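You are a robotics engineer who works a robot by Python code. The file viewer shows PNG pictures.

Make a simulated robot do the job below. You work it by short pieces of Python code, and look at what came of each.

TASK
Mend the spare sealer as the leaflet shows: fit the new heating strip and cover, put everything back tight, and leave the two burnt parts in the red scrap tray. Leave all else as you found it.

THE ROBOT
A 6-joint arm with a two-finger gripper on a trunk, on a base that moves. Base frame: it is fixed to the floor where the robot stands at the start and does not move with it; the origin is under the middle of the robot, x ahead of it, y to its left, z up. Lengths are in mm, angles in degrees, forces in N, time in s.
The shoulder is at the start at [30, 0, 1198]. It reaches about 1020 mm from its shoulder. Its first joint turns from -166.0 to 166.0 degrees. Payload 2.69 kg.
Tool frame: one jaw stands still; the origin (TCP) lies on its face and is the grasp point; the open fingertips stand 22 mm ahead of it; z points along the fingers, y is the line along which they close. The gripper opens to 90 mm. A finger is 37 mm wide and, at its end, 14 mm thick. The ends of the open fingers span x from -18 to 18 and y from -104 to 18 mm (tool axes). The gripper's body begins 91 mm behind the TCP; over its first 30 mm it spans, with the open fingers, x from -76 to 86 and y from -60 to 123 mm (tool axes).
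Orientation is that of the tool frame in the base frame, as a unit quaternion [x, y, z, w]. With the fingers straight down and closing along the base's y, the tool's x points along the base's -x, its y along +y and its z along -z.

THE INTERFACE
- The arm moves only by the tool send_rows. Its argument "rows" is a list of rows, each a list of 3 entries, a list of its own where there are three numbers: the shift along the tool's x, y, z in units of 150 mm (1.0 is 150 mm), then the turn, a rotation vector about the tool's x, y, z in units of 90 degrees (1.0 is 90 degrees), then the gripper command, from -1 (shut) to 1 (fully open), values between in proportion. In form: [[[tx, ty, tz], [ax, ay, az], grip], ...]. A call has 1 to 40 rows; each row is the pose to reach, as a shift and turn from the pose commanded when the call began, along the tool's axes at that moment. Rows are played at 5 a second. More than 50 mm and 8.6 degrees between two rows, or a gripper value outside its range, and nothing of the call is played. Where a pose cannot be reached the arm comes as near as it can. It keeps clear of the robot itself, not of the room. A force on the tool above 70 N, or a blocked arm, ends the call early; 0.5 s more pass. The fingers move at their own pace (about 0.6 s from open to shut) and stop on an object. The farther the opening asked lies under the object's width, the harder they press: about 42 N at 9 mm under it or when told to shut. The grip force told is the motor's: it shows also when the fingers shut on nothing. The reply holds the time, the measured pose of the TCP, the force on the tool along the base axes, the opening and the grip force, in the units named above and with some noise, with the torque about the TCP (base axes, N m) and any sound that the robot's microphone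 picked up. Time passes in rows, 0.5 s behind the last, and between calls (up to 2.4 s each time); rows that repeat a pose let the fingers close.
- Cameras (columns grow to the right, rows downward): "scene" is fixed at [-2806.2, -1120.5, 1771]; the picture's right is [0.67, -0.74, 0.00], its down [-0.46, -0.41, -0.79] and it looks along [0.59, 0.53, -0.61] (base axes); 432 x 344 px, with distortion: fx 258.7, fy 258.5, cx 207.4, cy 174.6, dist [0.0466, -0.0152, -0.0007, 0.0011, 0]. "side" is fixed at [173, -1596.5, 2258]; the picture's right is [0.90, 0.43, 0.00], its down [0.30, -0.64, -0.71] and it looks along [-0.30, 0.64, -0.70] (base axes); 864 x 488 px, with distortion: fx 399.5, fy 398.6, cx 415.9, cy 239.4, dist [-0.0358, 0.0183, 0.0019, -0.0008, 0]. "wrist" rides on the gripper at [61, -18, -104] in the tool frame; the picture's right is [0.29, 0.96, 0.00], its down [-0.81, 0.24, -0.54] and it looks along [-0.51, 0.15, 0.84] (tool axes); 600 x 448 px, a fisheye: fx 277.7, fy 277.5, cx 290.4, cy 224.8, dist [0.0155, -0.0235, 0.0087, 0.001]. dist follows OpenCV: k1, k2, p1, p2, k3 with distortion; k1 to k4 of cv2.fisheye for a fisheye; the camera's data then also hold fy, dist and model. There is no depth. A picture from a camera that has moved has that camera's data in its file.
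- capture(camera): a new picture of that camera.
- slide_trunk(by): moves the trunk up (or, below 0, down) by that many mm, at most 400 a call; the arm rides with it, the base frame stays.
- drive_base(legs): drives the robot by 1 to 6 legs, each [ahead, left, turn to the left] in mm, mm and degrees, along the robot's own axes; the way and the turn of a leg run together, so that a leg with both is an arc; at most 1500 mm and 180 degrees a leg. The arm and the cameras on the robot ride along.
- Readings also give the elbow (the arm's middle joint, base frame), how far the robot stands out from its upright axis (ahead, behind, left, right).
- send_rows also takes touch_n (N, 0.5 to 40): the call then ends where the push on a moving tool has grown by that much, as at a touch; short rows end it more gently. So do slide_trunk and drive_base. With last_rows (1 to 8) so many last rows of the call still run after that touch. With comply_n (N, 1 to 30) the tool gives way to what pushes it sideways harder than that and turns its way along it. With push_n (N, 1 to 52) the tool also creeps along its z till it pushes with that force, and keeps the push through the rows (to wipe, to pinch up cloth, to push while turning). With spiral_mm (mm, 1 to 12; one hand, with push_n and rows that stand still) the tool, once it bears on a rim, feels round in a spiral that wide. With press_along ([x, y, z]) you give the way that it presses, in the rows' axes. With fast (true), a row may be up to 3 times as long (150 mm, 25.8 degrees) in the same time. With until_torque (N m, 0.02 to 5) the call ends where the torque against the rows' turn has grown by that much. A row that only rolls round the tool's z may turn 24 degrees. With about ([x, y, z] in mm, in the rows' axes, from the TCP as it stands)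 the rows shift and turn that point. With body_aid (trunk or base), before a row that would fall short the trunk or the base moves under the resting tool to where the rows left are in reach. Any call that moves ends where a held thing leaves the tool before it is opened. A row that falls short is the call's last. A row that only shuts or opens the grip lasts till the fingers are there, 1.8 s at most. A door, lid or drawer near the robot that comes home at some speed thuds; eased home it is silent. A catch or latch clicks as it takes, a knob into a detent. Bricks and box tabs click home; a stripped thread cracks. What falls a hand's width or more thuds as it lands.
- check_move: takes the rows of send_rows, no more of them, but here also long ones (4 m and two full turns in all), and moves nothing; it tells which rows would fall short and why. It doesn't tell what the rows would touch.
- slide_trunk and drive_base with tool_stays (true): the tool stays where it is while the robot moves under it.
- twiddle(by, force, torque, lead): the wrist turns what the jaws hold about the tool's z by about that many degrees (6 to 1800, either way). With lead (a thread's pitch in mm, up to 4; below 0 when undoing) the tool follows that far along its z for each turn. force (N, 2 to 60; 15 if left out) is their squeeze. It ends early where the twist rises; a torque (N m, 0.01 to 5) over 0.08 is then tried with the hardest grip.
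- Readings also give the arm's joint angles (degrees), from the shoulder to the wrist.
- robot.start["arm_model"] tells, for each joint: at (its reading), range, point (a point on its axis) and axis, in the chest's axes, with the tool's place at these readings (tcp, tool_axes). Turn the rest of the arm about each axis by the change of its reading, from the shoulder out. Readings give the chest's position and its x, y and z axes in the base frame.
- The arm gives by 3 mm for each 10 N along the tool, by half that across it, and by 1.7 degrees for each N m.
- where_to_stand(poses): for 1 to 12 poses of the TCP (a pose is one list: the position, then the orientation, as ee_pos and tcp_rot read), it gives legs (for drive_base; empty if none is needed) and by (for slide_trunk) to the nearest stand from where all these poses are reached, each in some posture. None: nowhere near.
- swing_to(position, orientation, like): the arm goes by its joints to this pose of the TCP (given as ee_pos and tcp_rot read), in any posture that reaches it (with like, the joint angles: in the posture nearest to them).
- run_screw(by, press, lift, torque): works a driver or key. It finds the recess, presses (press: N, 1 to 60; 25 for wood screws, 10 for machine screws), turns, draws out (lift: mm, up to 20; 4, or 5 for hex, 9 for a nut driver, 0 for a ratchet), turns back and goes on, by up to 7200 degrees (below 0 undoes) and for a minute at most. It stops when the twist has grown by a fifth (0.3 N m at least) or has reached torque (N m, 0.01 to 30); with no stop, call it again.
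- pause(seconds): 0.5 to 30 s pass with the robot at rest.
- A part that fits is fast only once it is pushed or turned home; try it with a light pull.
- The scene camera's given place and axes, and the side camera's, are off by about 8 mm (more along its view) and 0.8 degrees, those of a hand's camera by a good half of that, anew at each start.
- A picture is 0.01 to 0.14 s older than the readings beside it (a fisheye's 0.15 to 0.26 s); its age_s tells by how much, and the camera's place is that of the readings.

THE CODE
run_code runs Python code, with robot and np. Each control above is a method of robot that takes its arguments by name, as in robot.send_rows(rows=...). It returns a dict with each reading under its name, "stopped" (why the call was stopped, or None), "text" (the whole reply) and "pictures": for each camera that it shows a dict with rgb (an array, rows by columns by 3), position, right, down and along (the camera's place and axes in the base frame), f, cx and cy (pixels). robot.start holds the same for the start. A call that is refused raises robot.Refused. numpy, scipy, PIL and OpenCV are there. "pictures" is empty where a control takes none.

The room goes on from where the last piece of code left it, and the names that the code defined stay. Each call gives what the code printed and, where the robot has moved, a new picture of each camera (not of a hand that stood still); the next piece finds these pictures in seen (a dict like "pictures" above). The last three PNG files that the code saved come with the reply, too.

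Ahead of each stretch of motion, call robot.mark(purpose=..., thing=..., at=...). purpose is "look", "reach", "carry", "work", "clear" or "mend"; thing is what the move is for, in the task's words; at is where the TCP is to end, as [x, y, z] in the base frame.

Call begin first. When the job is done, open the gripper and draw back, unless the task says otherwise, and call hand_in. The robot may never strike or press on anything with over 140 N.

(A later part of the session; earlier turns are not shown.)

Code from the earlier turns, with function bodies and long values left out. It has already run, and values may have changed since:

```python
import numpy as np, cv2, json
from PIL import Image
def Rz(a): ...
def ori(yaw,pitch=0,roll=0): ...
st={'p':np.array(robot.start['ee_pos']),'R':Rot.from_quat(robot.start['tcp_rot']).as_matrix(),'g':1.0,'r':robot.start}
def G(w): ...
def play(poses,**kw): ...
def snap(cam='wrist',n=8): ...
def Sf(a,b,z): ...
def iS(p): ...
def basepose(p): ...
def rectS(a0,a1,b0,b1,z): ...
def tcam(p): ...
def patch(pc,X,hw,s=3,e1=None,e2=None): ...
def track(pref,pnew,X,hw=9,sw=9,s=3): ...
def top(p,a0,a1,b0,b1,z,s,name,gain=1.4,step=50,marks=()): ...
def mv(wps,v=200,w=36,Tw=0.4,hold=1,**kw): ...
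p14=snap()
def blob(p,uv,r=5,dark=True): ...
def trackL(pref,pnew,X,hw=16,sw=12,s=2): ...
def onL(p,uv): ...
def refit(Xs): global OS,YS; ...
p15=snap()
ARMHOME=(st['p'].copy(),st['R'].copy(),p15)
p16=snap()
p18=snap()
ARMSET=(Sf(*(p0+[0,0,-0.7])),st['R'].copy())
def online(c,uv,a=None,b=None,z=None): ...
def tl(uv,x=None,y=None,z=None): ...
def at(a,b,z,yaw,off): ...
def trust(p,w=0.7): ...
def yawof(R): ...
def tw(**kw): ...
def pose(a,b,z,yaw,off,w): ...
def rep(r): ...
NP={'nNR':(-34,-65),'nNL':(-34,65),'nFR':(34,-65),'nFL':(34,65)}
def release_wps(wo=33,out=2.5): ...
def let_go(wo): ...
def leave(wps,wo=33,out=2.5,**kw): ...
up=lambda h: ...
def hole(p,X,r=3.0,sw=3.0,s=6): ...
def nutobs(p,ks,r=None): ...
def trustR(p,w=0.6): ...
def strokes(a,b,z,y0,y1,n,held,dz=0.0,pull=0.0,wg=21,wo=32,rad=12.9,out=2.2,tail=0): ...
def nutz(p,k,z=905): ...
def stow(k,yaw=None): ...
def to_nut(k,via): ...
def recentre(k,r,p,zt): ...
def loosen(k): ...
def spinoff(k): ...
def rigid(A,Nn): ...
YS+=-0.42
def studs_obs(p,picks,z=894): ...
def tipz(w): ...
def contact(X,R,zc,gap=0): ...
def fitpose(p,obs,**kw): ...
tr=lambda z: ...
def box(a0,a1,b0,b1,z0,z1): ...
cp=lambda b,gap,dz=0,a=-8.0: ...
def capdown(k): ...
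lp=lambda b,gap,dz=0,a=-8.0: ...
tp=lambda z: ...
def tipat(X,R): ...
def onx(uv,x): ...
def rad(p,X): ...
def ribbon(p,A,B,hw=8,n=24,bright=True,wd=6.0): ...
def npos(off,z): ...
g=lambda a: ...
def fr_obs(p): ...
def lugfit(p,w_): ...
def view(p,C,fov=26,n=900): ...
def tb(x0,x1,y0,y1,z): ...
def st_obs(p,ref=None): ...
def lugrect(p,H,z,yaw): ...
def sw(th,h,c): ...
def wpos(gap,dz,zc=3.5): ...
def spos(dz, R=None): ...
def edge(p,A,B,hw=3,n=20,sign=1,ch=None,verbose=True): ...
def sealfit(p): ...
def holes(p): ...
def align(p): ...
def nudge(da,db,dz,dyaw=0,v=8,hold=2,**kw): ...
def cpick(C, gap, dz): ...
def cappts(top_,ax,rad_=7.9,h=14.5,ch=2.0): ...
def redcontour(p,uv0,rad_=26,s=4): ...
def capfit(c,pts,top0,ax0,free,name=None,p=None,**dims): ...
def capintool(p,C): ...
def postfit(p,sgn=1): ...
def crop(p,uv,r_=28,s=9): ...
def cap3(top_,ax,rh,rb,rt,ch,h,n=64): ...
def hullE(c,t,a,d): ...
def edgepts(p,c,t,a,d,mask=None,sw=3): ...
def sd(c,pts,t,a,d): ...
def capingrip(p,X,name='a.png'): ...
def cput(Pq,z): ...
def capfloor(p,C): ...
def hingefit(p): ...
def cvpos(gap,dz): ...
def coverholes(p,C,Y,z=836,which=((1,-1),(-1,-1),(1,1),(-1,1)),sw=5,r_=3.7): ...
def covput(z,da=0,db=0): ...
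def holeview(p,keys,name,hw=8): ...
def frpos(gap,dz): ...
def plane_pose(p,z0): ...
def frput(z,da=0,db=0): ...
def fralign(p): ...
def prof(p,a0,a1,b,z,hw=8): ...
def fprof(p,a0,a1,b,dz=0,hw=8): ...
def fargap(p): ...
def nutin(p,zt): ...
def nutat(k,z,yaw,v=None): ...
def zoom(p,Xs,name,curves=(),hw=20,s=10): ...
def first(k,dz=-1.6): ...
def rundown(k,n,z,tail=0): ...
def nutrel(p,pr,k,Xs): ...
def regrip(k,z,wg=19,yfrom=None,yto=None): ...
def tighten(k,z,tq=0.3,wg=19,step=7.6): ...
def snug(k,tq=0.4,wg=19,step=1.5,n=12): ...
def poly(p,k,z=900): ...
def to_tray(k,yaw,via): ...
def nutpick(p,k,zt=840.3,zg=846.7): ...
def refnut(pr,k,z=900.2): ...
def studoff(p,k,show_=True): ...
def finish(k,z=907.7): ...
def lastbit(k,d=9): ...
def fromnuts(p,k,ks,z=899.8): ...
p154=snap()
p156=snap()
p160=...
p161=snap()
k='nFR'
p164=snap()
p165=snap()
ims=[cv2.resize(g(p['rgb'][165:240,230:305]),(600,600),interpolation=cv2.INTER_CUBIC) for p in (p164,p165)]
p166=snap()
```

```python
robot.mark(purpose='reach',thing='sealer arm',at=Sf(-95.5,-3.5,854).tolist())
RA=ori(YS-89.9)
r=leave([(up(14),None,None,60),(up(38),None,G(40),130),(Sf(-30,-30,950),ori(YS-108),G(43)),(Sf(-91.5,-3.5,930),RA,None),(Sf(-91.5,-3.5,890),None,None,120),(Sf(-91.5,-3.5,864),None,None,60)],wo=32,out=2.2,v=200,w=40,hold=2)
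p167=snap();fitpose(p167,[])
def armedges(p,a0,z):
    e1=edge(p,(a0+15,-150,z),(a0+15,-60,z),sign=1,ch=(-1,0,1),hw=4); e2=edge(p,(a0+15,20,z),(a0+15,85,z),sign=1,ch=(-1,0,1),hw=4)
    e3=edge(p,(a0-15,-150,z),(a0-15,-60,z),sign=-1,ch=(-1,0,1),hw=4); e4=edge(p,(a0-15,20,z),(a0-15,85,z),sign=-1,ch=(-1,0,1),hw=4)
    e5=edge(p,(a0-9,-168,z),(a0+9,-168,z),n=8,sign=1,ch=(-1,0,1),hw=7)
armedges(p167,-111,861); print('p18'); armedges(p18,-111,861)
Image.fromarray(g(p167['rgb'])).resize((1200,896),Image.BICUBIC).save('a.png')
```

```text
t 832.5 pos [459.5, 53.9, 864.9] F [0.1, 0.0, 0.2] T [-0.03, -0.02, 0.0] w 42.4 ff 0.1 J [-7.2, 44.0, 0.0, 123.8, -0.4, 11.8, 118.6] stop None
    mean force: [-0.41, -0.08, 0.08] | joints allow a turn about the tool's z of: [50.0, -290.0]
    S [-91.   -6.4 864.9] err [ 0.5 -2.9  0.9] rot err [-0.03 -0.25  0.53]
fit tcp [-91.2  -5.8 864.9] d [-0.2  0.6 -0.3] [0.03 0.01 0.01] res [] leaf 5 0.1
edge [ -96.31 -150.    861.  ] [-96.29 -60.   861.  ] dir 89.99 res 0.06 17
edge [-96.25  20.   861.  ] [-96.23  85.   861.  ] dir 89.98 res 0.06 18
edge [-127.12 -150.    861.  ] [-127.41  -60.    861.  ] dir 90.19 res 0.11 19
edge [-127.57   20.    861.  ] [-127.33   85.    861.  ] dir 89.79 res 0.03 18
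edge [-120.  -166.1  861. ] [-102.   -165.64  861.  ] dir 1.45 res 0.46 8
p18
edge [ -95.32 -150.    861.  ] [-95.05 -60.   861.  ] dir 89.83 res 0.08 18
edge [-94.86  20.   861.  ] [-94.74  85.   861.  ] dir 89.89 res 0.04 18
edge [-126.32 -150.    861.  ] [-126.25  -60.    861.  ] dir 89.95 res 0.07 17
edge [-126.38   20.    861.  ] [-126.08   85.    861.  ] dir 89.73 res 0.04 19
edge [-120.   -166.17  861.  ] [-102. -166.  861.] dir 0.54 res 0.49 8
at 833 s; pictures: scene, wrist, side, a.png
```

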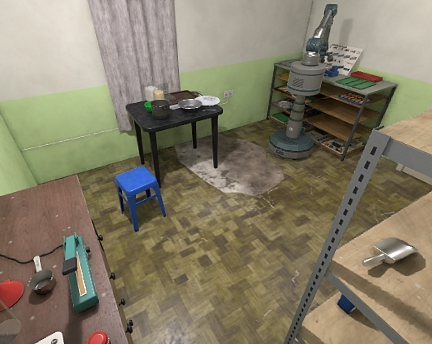

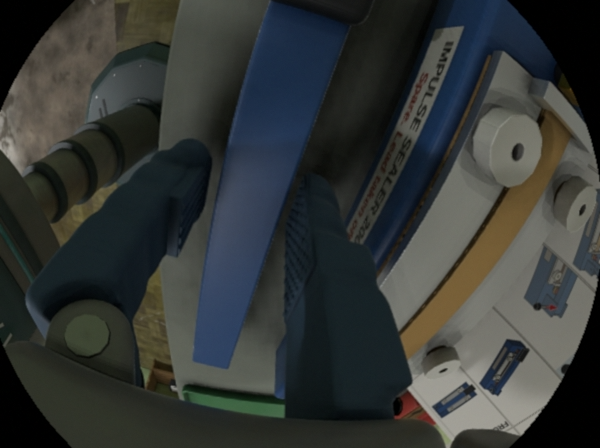

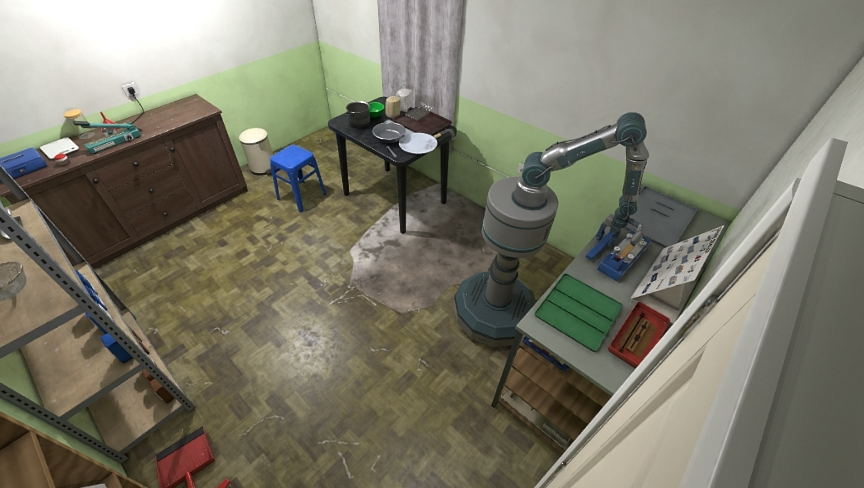

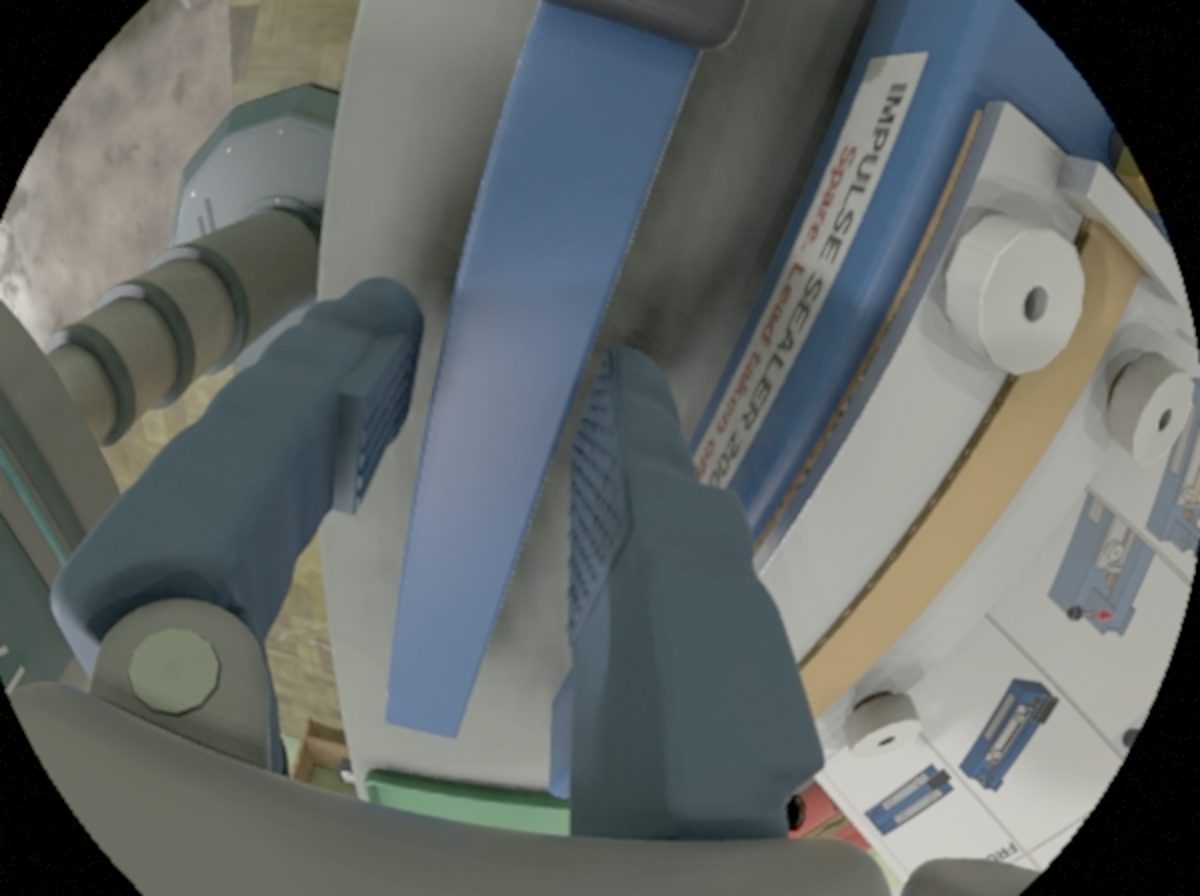

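```python
P=st['p']+Rz(YS)@np.array([-4.7,1.6,-9.6])
r=mv([(st['p']+Rz(YS)@np.array([-2.2,1.2,-6.5]),None,G(40),22),(P,Rz(-0.2)@st['R'],G(37),12)],Tw=0.2,hold=0)
r=play([(P,st['R'],G(20))]*3)
p168=snap();fitpose(p168,[]); armedges(p168,-111,861)
if 28<r['grip_width']<31.5:
    robot.mark(purpose='carry',thing='sealer arm',at=Sf(15,-4,920.5).tolist())
    d=Rz(YS)@np.array([111.0,-0.6,0])
    r=mv([(up(12),None,None,40),(up(70),None,None,110),(P+d*0.25+[0,0,108],None,None),(P+d*0.9+[0,0,108],None,None),(P+d+[0,0,101],None,None,70),(P+d+[0,0,96],None,None,30)],v=130,hold=2)
    p169=snap();fitpose(p169,[]); Image.fromarray(g(p169['rgb'])).resize((1200,896),Image.BICUBIC).save('a.png')
```

```text
t 834.2 pos [455.6, 59.0, 855.1] F [1.5, -1.5, 0.5] T [-0.01, -0.04, -0.01] w 37.4 ff 0.1 J [-8.1, 45.3, 0.0, 123.8, -0.8, 10.5, 120.0] stop None
    joints allow a turn about the tool's z of: [50.0, -290.0]
    S [-96.5  -3.1 855.1] err [-0.3 -1.2  0.7] rot err [-0.03 -0.25  0.57] F(S) [ 1.9 -0.8  0.5]
t 835.2 pos [455.5, 60.1, 854.8] F [0.2, -1.0, 0.8] T [-0.04, 0.03, -0.07] w 31.2 ff 41.8 J [-8.1, 45.3, 0.0, 123.8, -0.5, 10.6, 119.6] stop None
    mean force: [1.09, -0.91, 0.23] | joints allow a turn about the tool's z of: [50.0, -290.0]
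fit tcp [-96.6  -2.2 854.5] d [-0.5  0.5  0. ] [ 0.   -0.01 -0.02] res [] leaf 5 0.15
edge [ -96.25 -150.    861.  ] [-96.34 -60.   861.  ] dir 90.06 res 0.09 19
edge [-96.49  20.   861.  ] [-96.62  85.   861.  ] dir 90.11 res 0.05 17
edge [-127.01 -150.    861.  ] [-127.31  -60.    861.  ] dir 90.19 res 0.08 17
edge [-127.73   20.    861.  ] [-127.63   85.    861.  ] dir 89.91 res 0.03 18
edge [-120.   -165.43  861.  ] [-102.  -165.2  861. ] dir 0.72 res 0.54 8
t 838.3 pos [558.2, 17.4, 951.7] F [0.0, 0.5, -3.4] T [-0.04, 0.01, 0.02] w 31.2 ff 41.2 J [-2.0, 39.7, 0.0, 107.7, -0.4, 32.2, 113.5] stop None
    mean force: [0.1, -0.14, -2.95] | joints allow a turn about the tool's z of: [60.0, -280.0]
    S [ 14.2  -4.1 951.7] err [-0.6 -1.6  1.3] rot err [-0.1  -0.35  0.57] F(S) [-0.2  0.5 -3.4]
fit tcp [ 15.5  -2.7 950.8] d [ 0.2  0.8 -0.4] [0.   0.02 0.03] res [] leaf 7 0.1
at 838 s; pictures: scene, wrist, side, a.png
```

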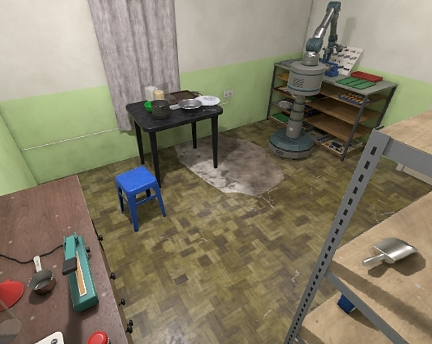

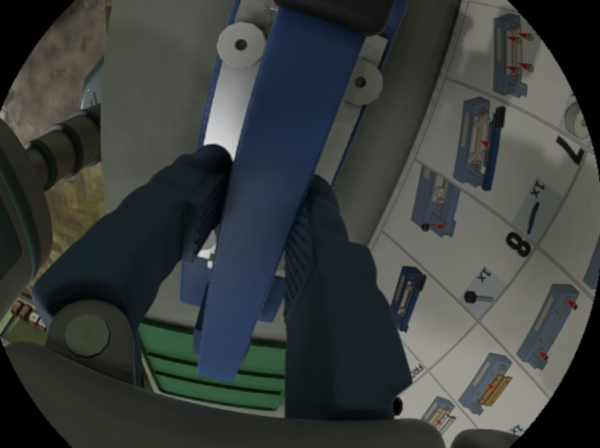

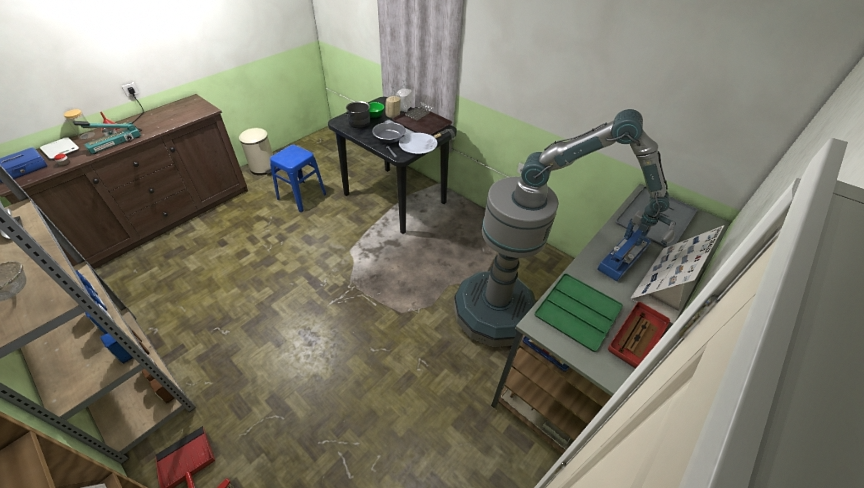

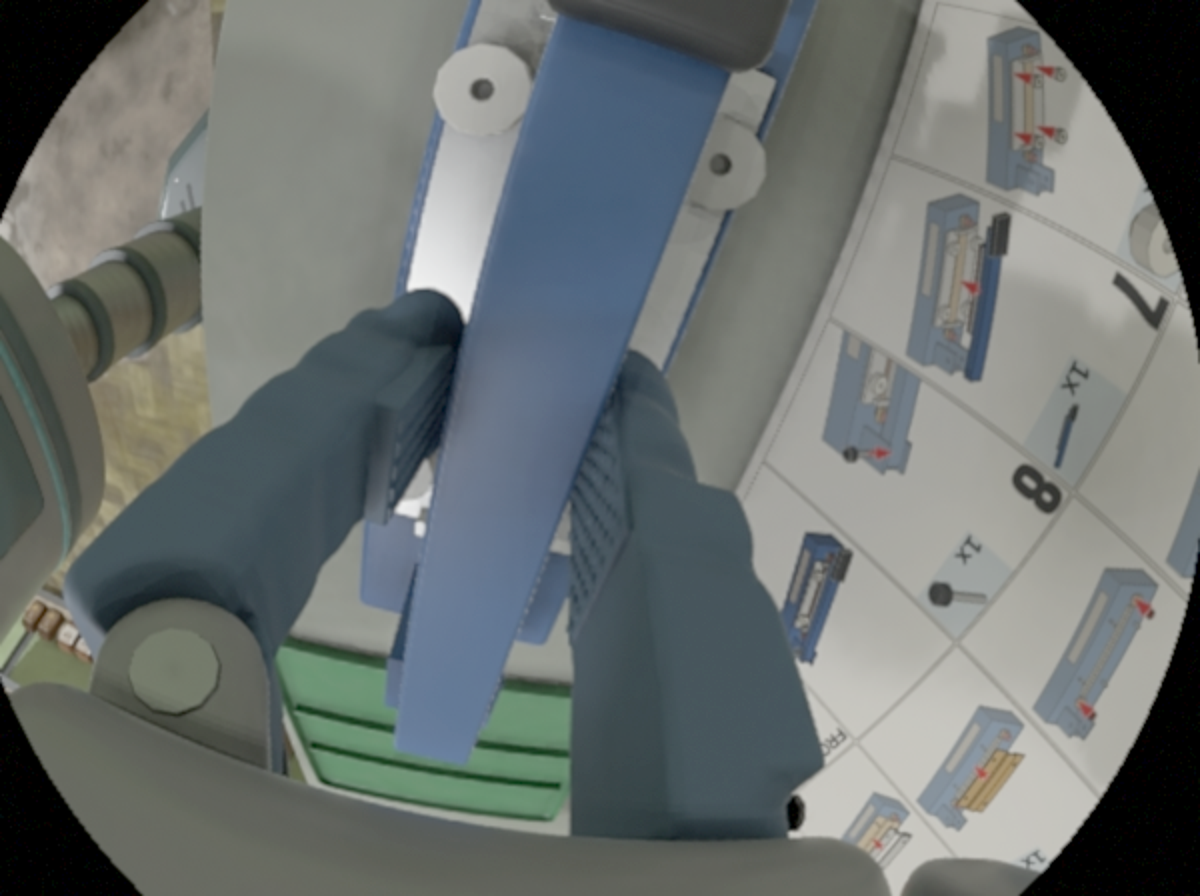

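```python
def armfit(p,zt,ks=('nNL','nFL'),verbose=True):
    o={kk:hole(p,Sf(*NP[kk],899.8),sw=4) for kk in ks}
    print({kk:(v[1].round(2).tolist(),round(v[2],2)) for kk,v in o.items()})
    E=lambda A,B,s,**kw:edge(p,A,B,sign=s,ch=kw.pop('ch',(-1,0,1)),hw=kw.pop('hw',3),verbose=False,**kw)
    f1=E((15.5,10,zt),(15.5,45,zt),1); n1=E((-15.5,0,zt),(-15.5,45,zt),-1)
    f2=E((15.5,-160,zt),(15.5,-135,zt),1,ch=(1,1,1),hw=2.5,n=8); n2=E((-15.5,-160,zt),(-15.5,-135,zt),-1,ch=(1,1,1),hw=2.5,n=8)
    e=E((-9,-167,zt),(9,-167,zt),1,n=8,hw=6); h=E((-9,91,zt),(9,91,zt),-1,n=8,hw=5)
    m=lambda e,i:round(float((e[0][i]+e[1][i])/2),2)
    print('at b25: far',m(f1,0),'near',m(n1,0),'mid',round((m(f1,0)+m(n1,0))/2,2),'| at b-148: far',m(f2,0),'near',m(n2,0),'mid',round((m(f2,0)+m(n2,0))/2,2),'| end b',m(e,1),'handle b',m(h,1))
for p,zt,n in ((p14,927,14),(p15,927,15),(p169,957.3,169)):
    print(n,iS(p['fit'][0]).round(1)); armfit(p,zt)
a=top(p15,-60,60,-200,130,927,4,None,step=10); b=top(p169,-60,60,-200,130,957.3,4,None,step=10); c=top(p169,-60,60,-200,130,930.5,4,None,step=10)
Image.fromarray(np.vstack([a,b,c])).save('a.png')
```

```text
14 [ 23.7  -1.1 975.6]
{'nNL': ([0.1, -1.0], 0.78), 'nFL': ([0.1, -0.5], 0.74)}
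at b25: far 15.7 near -15.07 mid 0.31 | at b-148: far 15.64 near -13.96 mid 0.84 | end b -167.42 handle b 90.5
15 [ 15.8  -3.8 920.4]
{'nNL': ([0.6, -0.9], 0.81), 'nFL': ([0.7, -0.3], 0.74)}
at b25: far 15.79 near -15.23 mid 0.28 | at b-148: far 16.2 near -13.39 mid 1.4 | end b -165.78 handle b 86.75
169 [ 15.5  -2.7 950.8]
{'nNL': ([0.0, -1.1], 0.8), 'nFL': ([0.0, -0.9], 0.72)}
at b25: far 15.46 near -15.4 mid 0.03 | at b-148: far 16.95 near -15.19 mid 0.88 | end b -166.4 handle b 86.71
at 838 s; pictures: a.png
```

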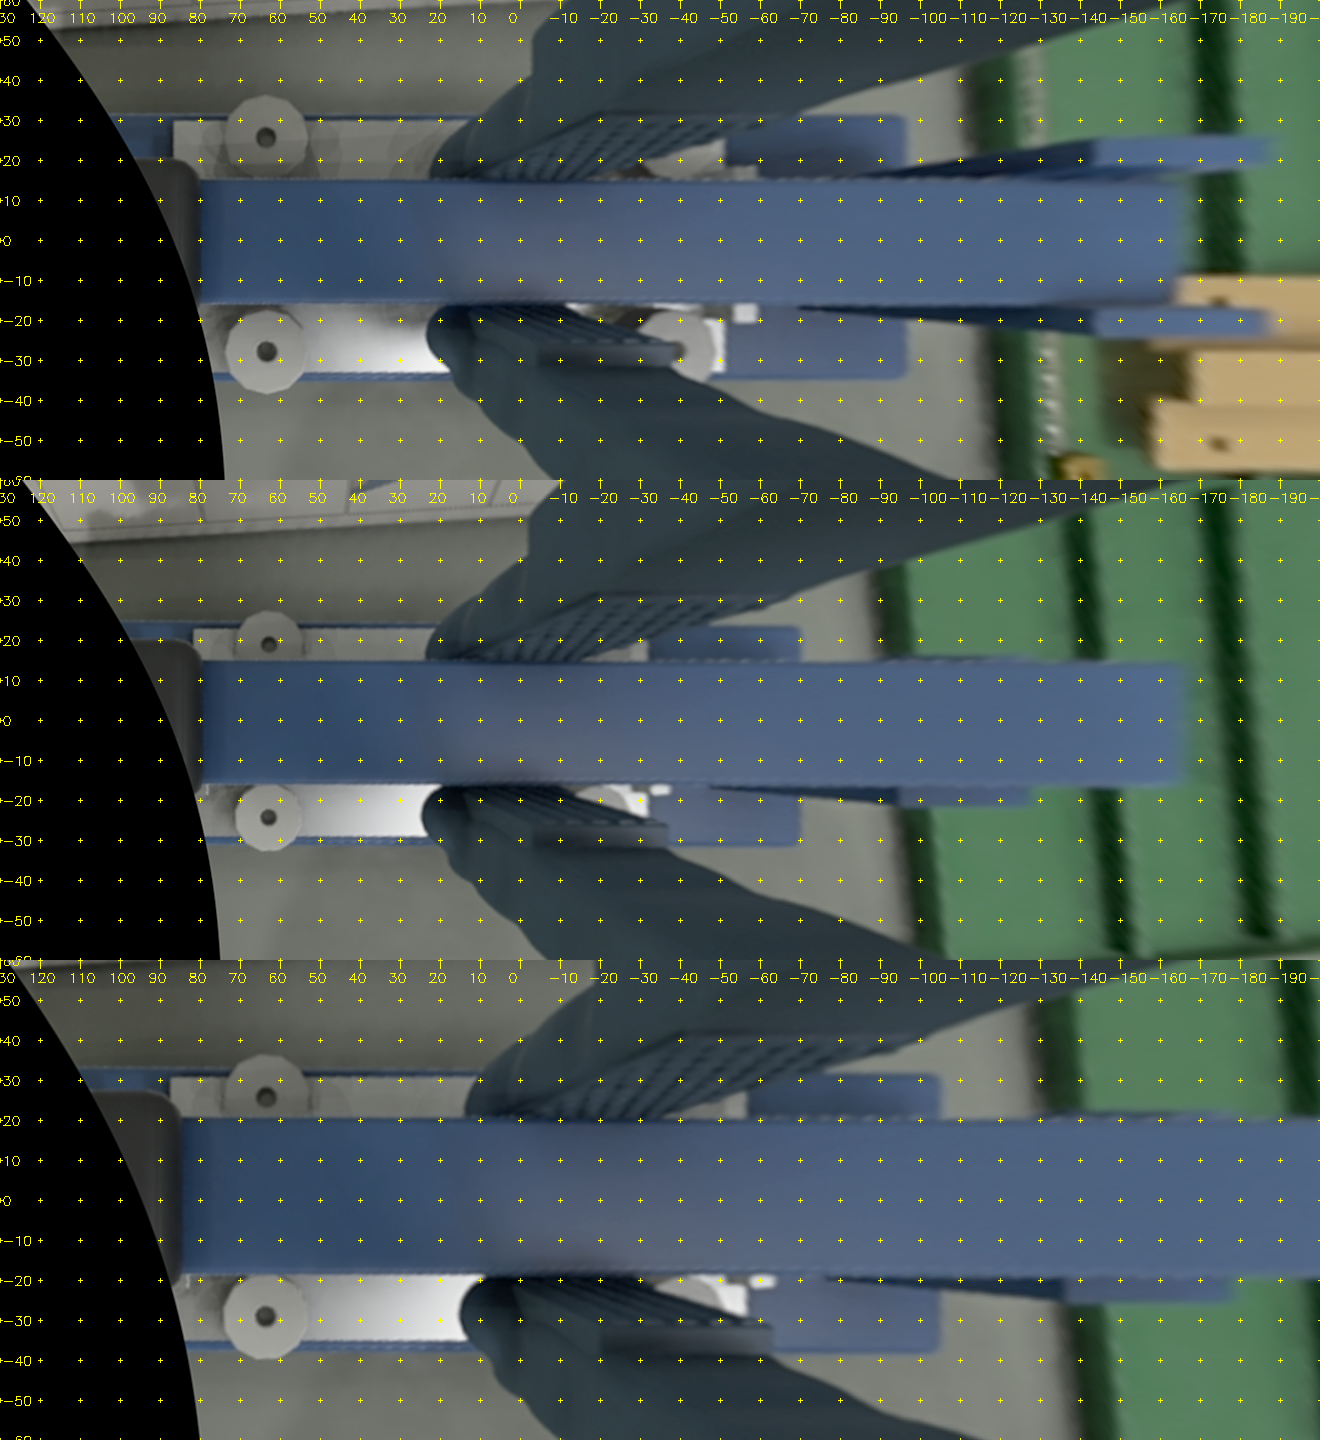

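```python
def armfit(p,zt,ks=('nNL','nFL'),cheek=True):
    o={kk:hole(p,Sf(*NP[kk],899.8),sw=4) for kk in ks}
    E=lambda A,B,s,**kw:edge(p,A,B,sign=s,ch=kw.pop('ch',(-1,0,1)),hw=kw.pop('hw',3),verbose=False,**kw)
    m=lambda e,i:round(float((e[0][i]+e[1][i])/2),2)
    f1=E((15.5,10,zt),(15.5,45,zt),1); n1=E((-15.5,0,zt),(-15.5,45,zt),-1)
    h=E((-9,80,zt),(9,80,zt),-1,n=8,hw=3,ch=(0,0,1)); e=E((-9,-167,zt),(9,-167,zt),1,n=8,hw=6)
    nb=np.mean([v[1][1] for v in o.values()])
    print({kk:v[1].round(2).tolist() for kk,v in o.items()},'mid at b25',round((m(f1,0)+m(n1,0))/2,2),'w',round(m(f1,0)-m(n1,0),2),'handle b',m(h,1),'rel nuts',round(m(h,1)-nb,2),'end b',m(e,1))
def aprof(p,b,z,a0,a1,hw=4):
    A,pr=prof(p,a0,a1,b,z,hw); return (pr[::2,2]).round().astype(int).tolist(),(pr[::2,1]).round().astype(int).tolist()
for p,zt,n in ((p14,927,14),(p15,927,15),(p169,957.3,169)): print(n,end=' '); armfit(p,zt)
p=p169
E=lambda A,B,s,**kw:edge(p,A,B,sign=s,ch=kw.pop('ch',(0,-1,1)),hw=kw.pop('hw',3),n=8,**kw)
print('arm sides near the end'); E((-15.5,-162,957.3),(-15.5,-135,957.3),-1); E((15.5,-162,957.3),(15.5,-135,957.3),1)
print('near cheek outer'); E((-23.5,-172,930.5),(-23.5,-140,930.5),-1)
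print('body sides'); E((-50,-172,875.5),(-50,-125,875.5),-1,ch=(-1,0,1)); E((50,-172,875.5),(50,-125,875.5),1,ch=(-1,0,1))
for p in (p14,p15):
    print('ref cheeks outer, body');E((-23.5,-172,930.5),(-23.5,-160,930.5),-1,ch=(-1,0,1)); E((23.5,-172,930.5),(23.5,-140,930.5),1); E((-50,-172,875.5),(-50,-125,875.5),-1,ch=(-1,0,1)); E((50,-172,875.5),(50,-125,875.5),1,ch=(-1,0,1))
ims=[cv2.resize(g(p['rgb'][290:400,170:280]),(770,770),interpolation=cv2.INTER_CUBIC) for p in (p15,p169)]; Image.fromarray(np.hstack(ims)).save('a.png')
```

```text
14 {'nNL': [0.1, -1.0], 'nFL': [0.1, -0.5]} mid at b25 0.31 w 30.77 handle b 79.69 rel nuts 80.44 end b -167.42
15 {'nNL': [0.6, -0.9], 'nFL': [0.7, -0.3]} mid at b25 0.28 w 31.02 handle b 79.46 rel nuts 80.06 end b -165.78
169 {'nNL': [0.0, -1.1], 'nFL': [0.0, -0.9]} mid at b25 0.03 w 30.86 handle b 78.91 rel nuts 79.91 end b -166.4
arm sides near the end
edge [ -14.86 -162.    957.3 ] [ -14.94 -135.    957.3 ] dir 90.16 res 0.21 8
edge [  16.34 -162.    957.3 ] [  16.26 -135.    957.3 ] dir 90.18 res 0.19 8
near cheek outer
edge [ -23.87 -172.    930.5 ] [ -24.18 -140.    930.5 ] dir 90.57 res 0.16 8
body sides
edge [ -50.7 -172.   875.5] [ -50.75 -125.    875.5 ] dir 90.06 res 0.26 8
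edge [  50.  -172.   875.5] [  50.28 -125.    875.5 ] dir 89.66 res 0.2 6
ref cheeks outer, body
edge [ -22.63 -172.    930.5 ] [ -22.21 -160.    930.5 ] dir 87.99 res 0.24 8
edge [  25.66 -172.    930.5 ] [  25.79 -140.    930.5 ] dir 89.78 res 0.15 8
edge [ -49.17 -172.    875.5 ] [ -49.26 -125.    875.5 ] dir 90.11 res 0.27 8
edge [  51.88 -172.    875.5 ] [  51.78 -125.    875.5 ] dir 90.12 res 0.3 8
ref cheeks outer, body
edge [ -21.45 -172.    930.5 ] [ -21.69 -160.    930.5 ] dir 91.13 res 0.01 8
edge [  26.07 -172.    930.5 ] [  25.97 -140.    930.5 ] dir 90.17 res 0.02 8
edge [ -48.17 -172.    875.5 ] [ -48.62 -125.    875.5 ] dir 90.55 res 0.03 7
edge [  52.28 -172.    875.5 ] [  50.86 -125.    875.5 ] dir 91.74 res 0.37 7
at 838 s; pictures: a.png
```

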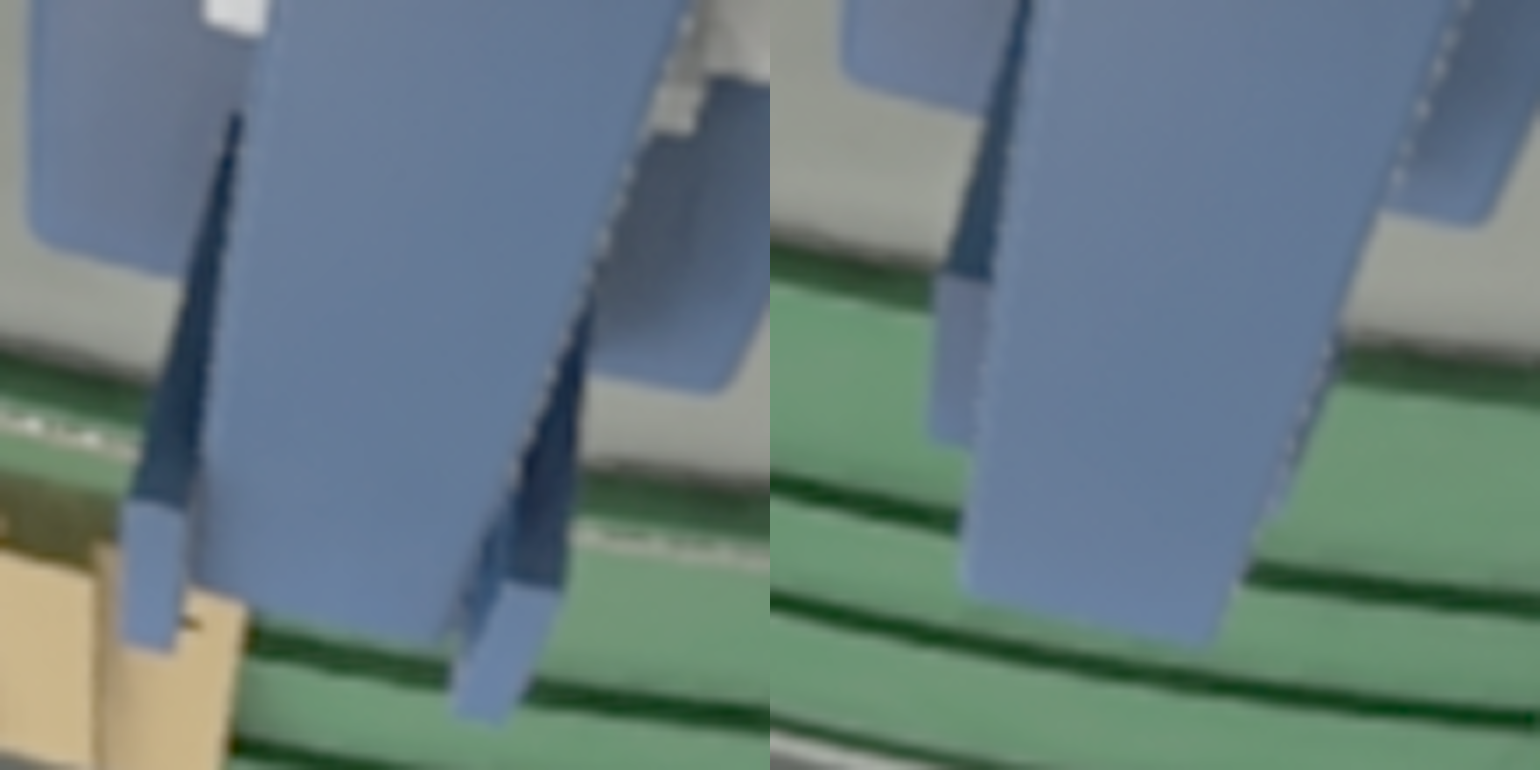

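```python
P=st['p']+Rz(YS)@np.array([-0.5,0.3,-3])
r=mv([(P,None,None,8),(P+[0,0,-23.5],None,None,16)],Tw=0.2,hold=2,touch_n=2.8)
p170=snap();fitpose(p170,[]); zt=iS(p170['fit'][0])[2]+6.5; armfit(p170,zt)
p=p170
print('arm sides near the end'); E((-15.5,-163,zt),(-15.5,-150,zt),-1); 
print('cheeks outer'); E((-23.5,-172,930.5),(-23.5,-140,930.5),-1); E((23.5,-172,930.5),(23.5,-140,930.5),1)
ims=[cv2.resize(g(p['rgb'][290:400,170:280]),(770,770),interpolation=cv2.INTER_CUBIC) for p in (p15,p170)]; Image.fromarray(np.hstack(ims)).save('a.png')
```

```text
t 840.0 pos [558.6, 18.2, 944.3] F [0.1, 0.4, -1.8] T [-0.04, -0.04, 0.04] w 31.2 ff 41.7 J [-2.1, 40.2, 0.0, 107.9, -0.3, 31.5, 113.5] stop stopped in row 6: the force on the tool changed by as much as was asked; the commanded pose now lies on the row's line, as far along as the tool got
    joints allow a turn about the tool's z of: [60.0, -280.0] | stopped in row 6: the force on the tool changed by as much as was asked; the commanded pose now lies on the row's line, as far along as the tool got
    S [ 14.3  -3.2 944.3] err [ 0.  -1.  20.4] rot err [ 0.12 -0.22  0.47] F(S) [-0.1  0.4 -1.8]
fit tcp [ 13.7  -2.6 944.3] d [-1.   0.3 -0. ] [-0.06  0.05  0.05] res [] leaf 6 0.11
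{'nNL': [0.3, -1.1], 'nFL': [0.1, -0.9]} mid at b25 -1.81 w 30.76 handle b 79.04 rel nuts 80.04 end b -170.06
arm sides near the end
edge [ -16.98 -163.    950.8 ] [ -17.13 -150.    950.8 ] dir 90.68 res 0.32 8
cheeks outer
edge [ -23.62 -172.    930.5 ] [ -23.83 -140.    930.5 ] dir 90.37 res 0.2 8
edge [  24.34 -172.    930.5 ] [  24.2 -140.   930.5] dir 90.26 res 0.06 8
at 840 s; pictures: scene, wrist, side, a.png
```

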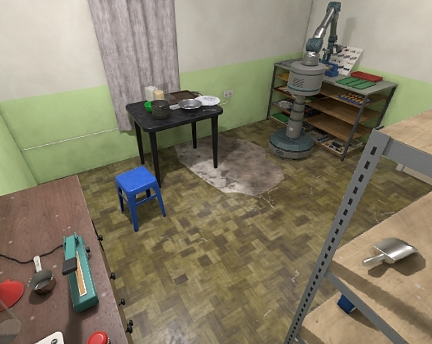

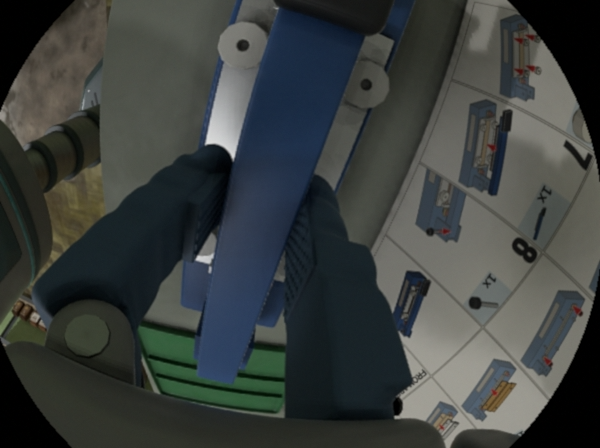

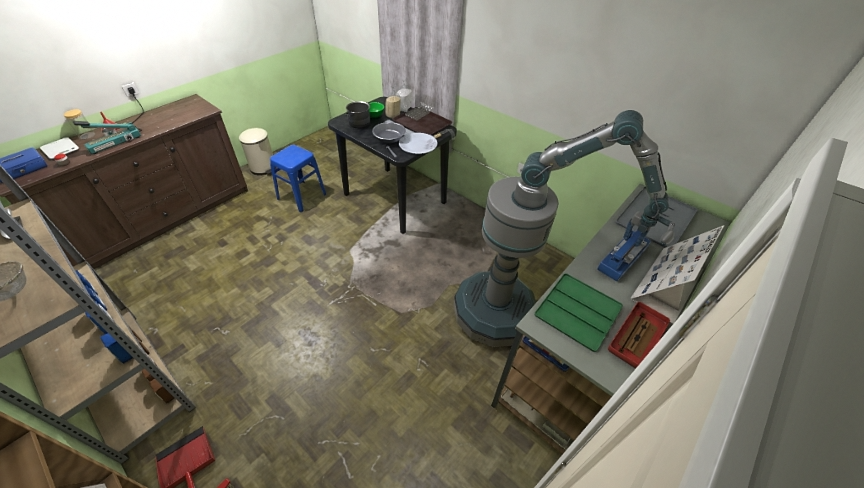

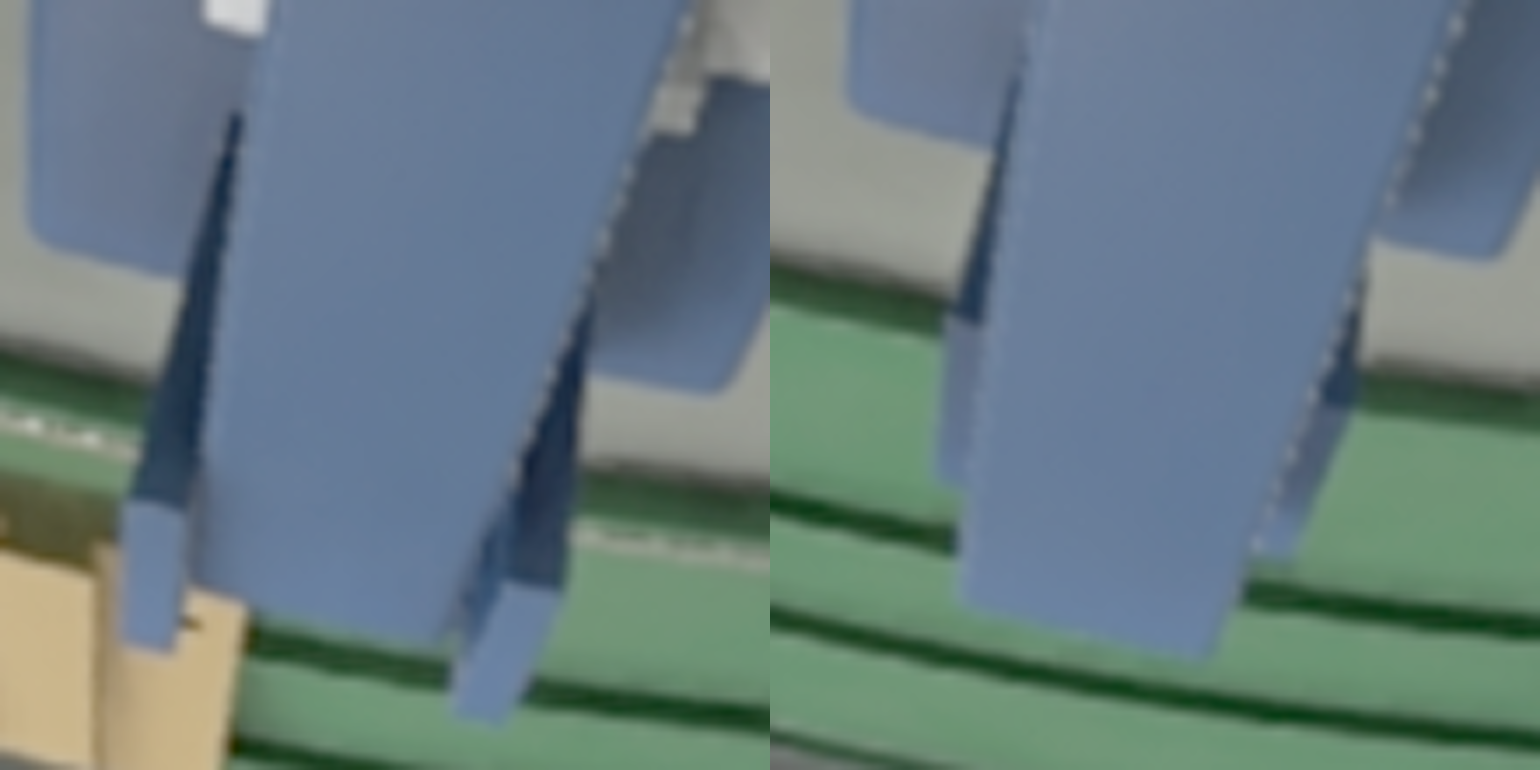

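```python
print(iS(st['p']))
r=nudge(1.0,0.1,1.0,0,v=5)
def hingechk(p):
    zt=iS(p['fit'][0])[2]+6.5; armfit(p,zt); q=dict(verbose=False); m=lambda e:float((e[0][0]+e[1][0])/2)
    zz=zt+1.0
    n=m(E((-15.5,-163,zz),(-15.5,-150,zz),-1,**q)); c1=m(E((-23.5,-172,930.5),(-23.5,-150,930.5),-1,**q)); c2=m(E((23.5,-172,930.5),(23.5,-140,930.5),1,**q))
    print('arm centre at hinge',round(n+15.55,2),'cheeks',round(c1,2),round(c2,2),'centre',round((c1+c2)/2,2))
p171=snap();fitpose(p171,[]); hingechk(p171)
```

```text
[ 14.3  -2.2 944.3]
t 841.0 pos [558.7, 18.2, 946.1] F [0.1, 0.1, -2.5] T [-0.02, 0.01, -0.01] w 31.2 ff 41.8 J [-2.1, 40.2, 0.0, 107.7, -0.3, 31.7, 113.6] stop None
    mean force: [-0.4, 0.01, -2.39] | joints allow a turn about the tool's z of: [60.0, -280.0]
    S [ 14.4  -3.2 946.1] err [-0.9 -1.1  0.8] rot err [-0.03 -0.25  0.47] F(S) [ 0.1  0.1 -2.5]
fit tcp [ 14.9  -1.8 945.6] d [ 0.4  1.1 -0.3] [-0.02  0.02  0.07] res [] leaf 6 0.06
{'nNL': [0.0, -0.9], 'nFL': [0.2, -0.7]} mid at b25 -0.56 w 30.77 handle b 79.92 rel nuts 80.72 end b -169.07
arm centre at hinge -1.34 cheeks -23.72 24.27 centre 0.28
at 841 s; pictures: scene, wrist, side
```

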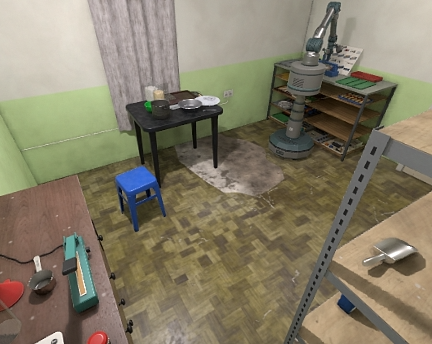

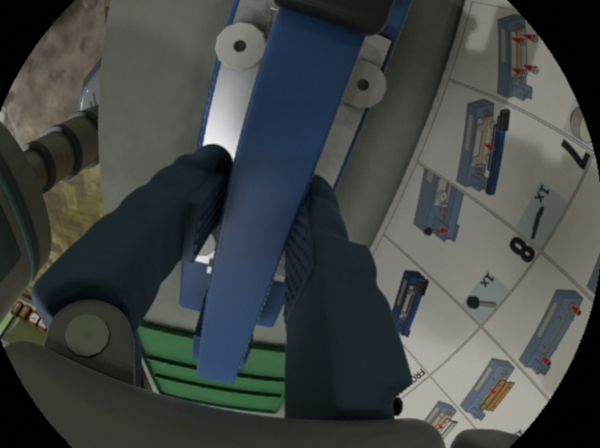

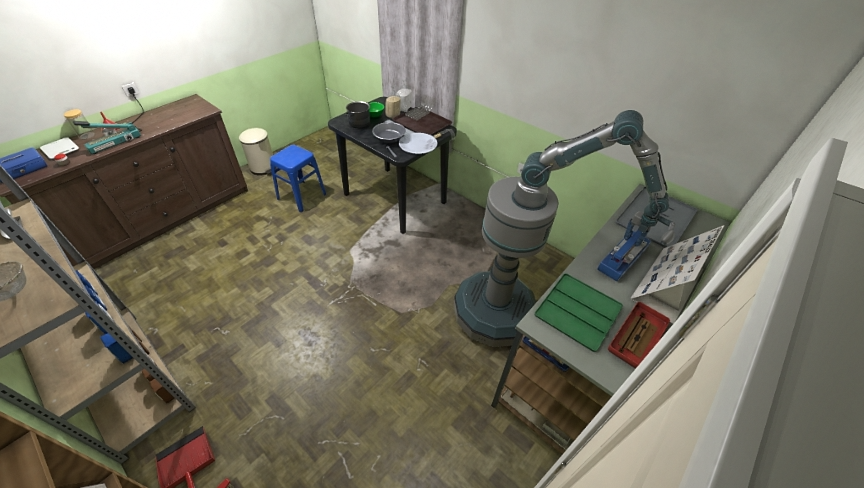

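```python
r=nudge(0.5,-0.2,1.3,0,v=5)
p172=snap();fitpose(p172,[]); hingechk(p172)
```

```text
t 842.1 pos [560.2, 18.0, 947.5] F [-0.4, 0.4, -2.4] T [-0.06, -0.02, -0.02] w 31.2 ff 41.8 J [-2.0, 40.1, 0.0, 107.6, -0.3, 32.0, 113.5] stop None
    mean force: [-0.03, 0.24, -2.66] | joints allow a turn about the tool's z of: [60.0, -280.0]
    S [ 15.9  -2.8 947.5] err [ 0.1 -0.5  0.9] rot err [-0.03 -0.25  0.47] F(S) [-0.5  0.2 -2.4]
fit tcp [ 16.   -2.9 947.5] d [ 0.3 -0.3 -0.4] [-0.02  0.02 -0.  ] res [] leaf 6 0.06
{'nNL': [-0.1, -1.0], 'nFL': [0.1, -0.8]} mid at b25 0.53 w 30.77 handle b 78.82 rel nuts 79.72 end b -170.23
arm centre at hinge -1.0 cheeks -23.72 24.27 centre 0.28
at 842 s; pictures: scene, wrist, side
```

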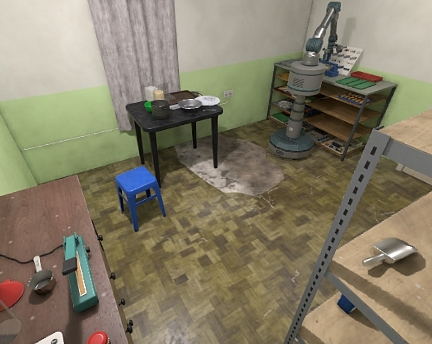

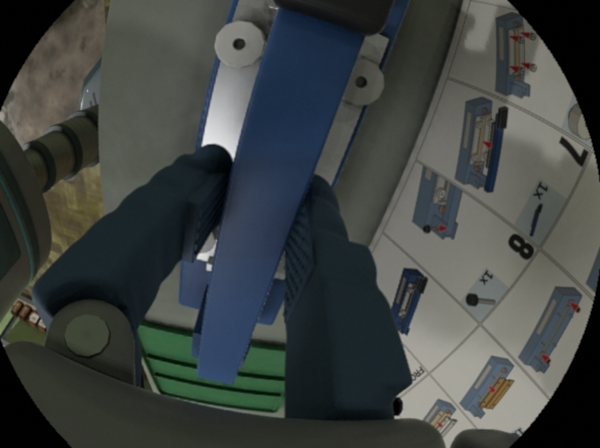

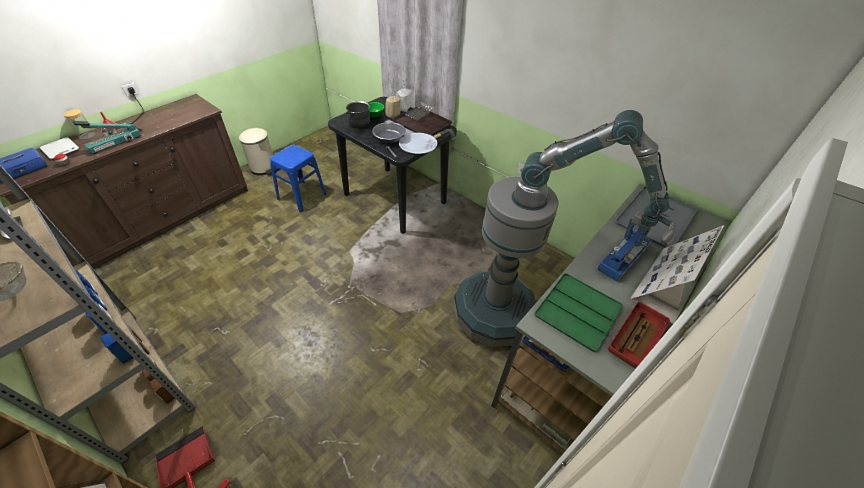

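```python
ims=[cv2.resize(g(p['rgb'][300:400,175:275]),(600,600),interpolation=cv2.INTER_CUBIC) for p in (p169,p170,p171,p172)]; Image.fromarray(np.vstack([np.hstack(ims[:2]),np.hstack(ims[2:])])).save('a.png')
for p,dz in ((p169,0),(p170,1.2),(p171,1.2),(p172,1.2)):
    zz=iS(p['fit'][0])[2]+6.5+dz; print(round(yawof(p['fit'][1]),2),zz.round(1))
    for b0,b1 in ((-163,-150),(-150,-137)):
        n=E((-15.5,b0,zz),(-15.5,b1,zz),-1,verbose=False); f=E((15.5,b0,zz),(15.5,b1,zz),1,verbose=False); print('  ',b0,n[0][0].round(2),n[1][0].round(2),f[0][0].round(2),f[1][0].round(2))
    A,pr=prof(p,-20,-11,-157,zz,6); v=pr[:,2]-pr[:,1]; h=(v[:4].mean()+v[-4:].mean())/2; i=np.argmax(v>h); n=np.interp(h,v[i-1:i+1],A[i-1:i+1])
    A,pr=prof(p,11,20,-157,zz,6); v=-(pr[:,2]-pr[:,1]); h=(v[:4].mean()+v[-4:].mean())/2; i=np.argmax(v>h); f=np.interp(h,v[i-1:i+1],A[i-1:i+1]); print('   half-level',n.round(2),f.round(2),((n+f)/2).round(2))
```

```text
-89.53 957.3
   -163 -14.88 -14.7 16.35 16.19
   -150 -15.1 -14.95 16.25 16.52
   half-level -14.8 16.32 0.76
-89.62 952.0
   -163 -16.83 -17.36 14.36 14.34
   -150 -17.06 -16.9 14.4 14.47
   half-level -16.85 14.35 -1.25
-89.69 953.3
   -163 -16.01 -15.79 15.3 15.45
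   -150 -16.02 -15.77 15.37 15.45
   half-level -15.83 15.37 -0.23
-89.64 955.2
   -163 -14.62 -15.1 16.6 16.62
   -150 -14.87 -14.55 16.68 16.69
   half-level -14.61 16.62 1.01
at 842 s; pictures: a.png
```

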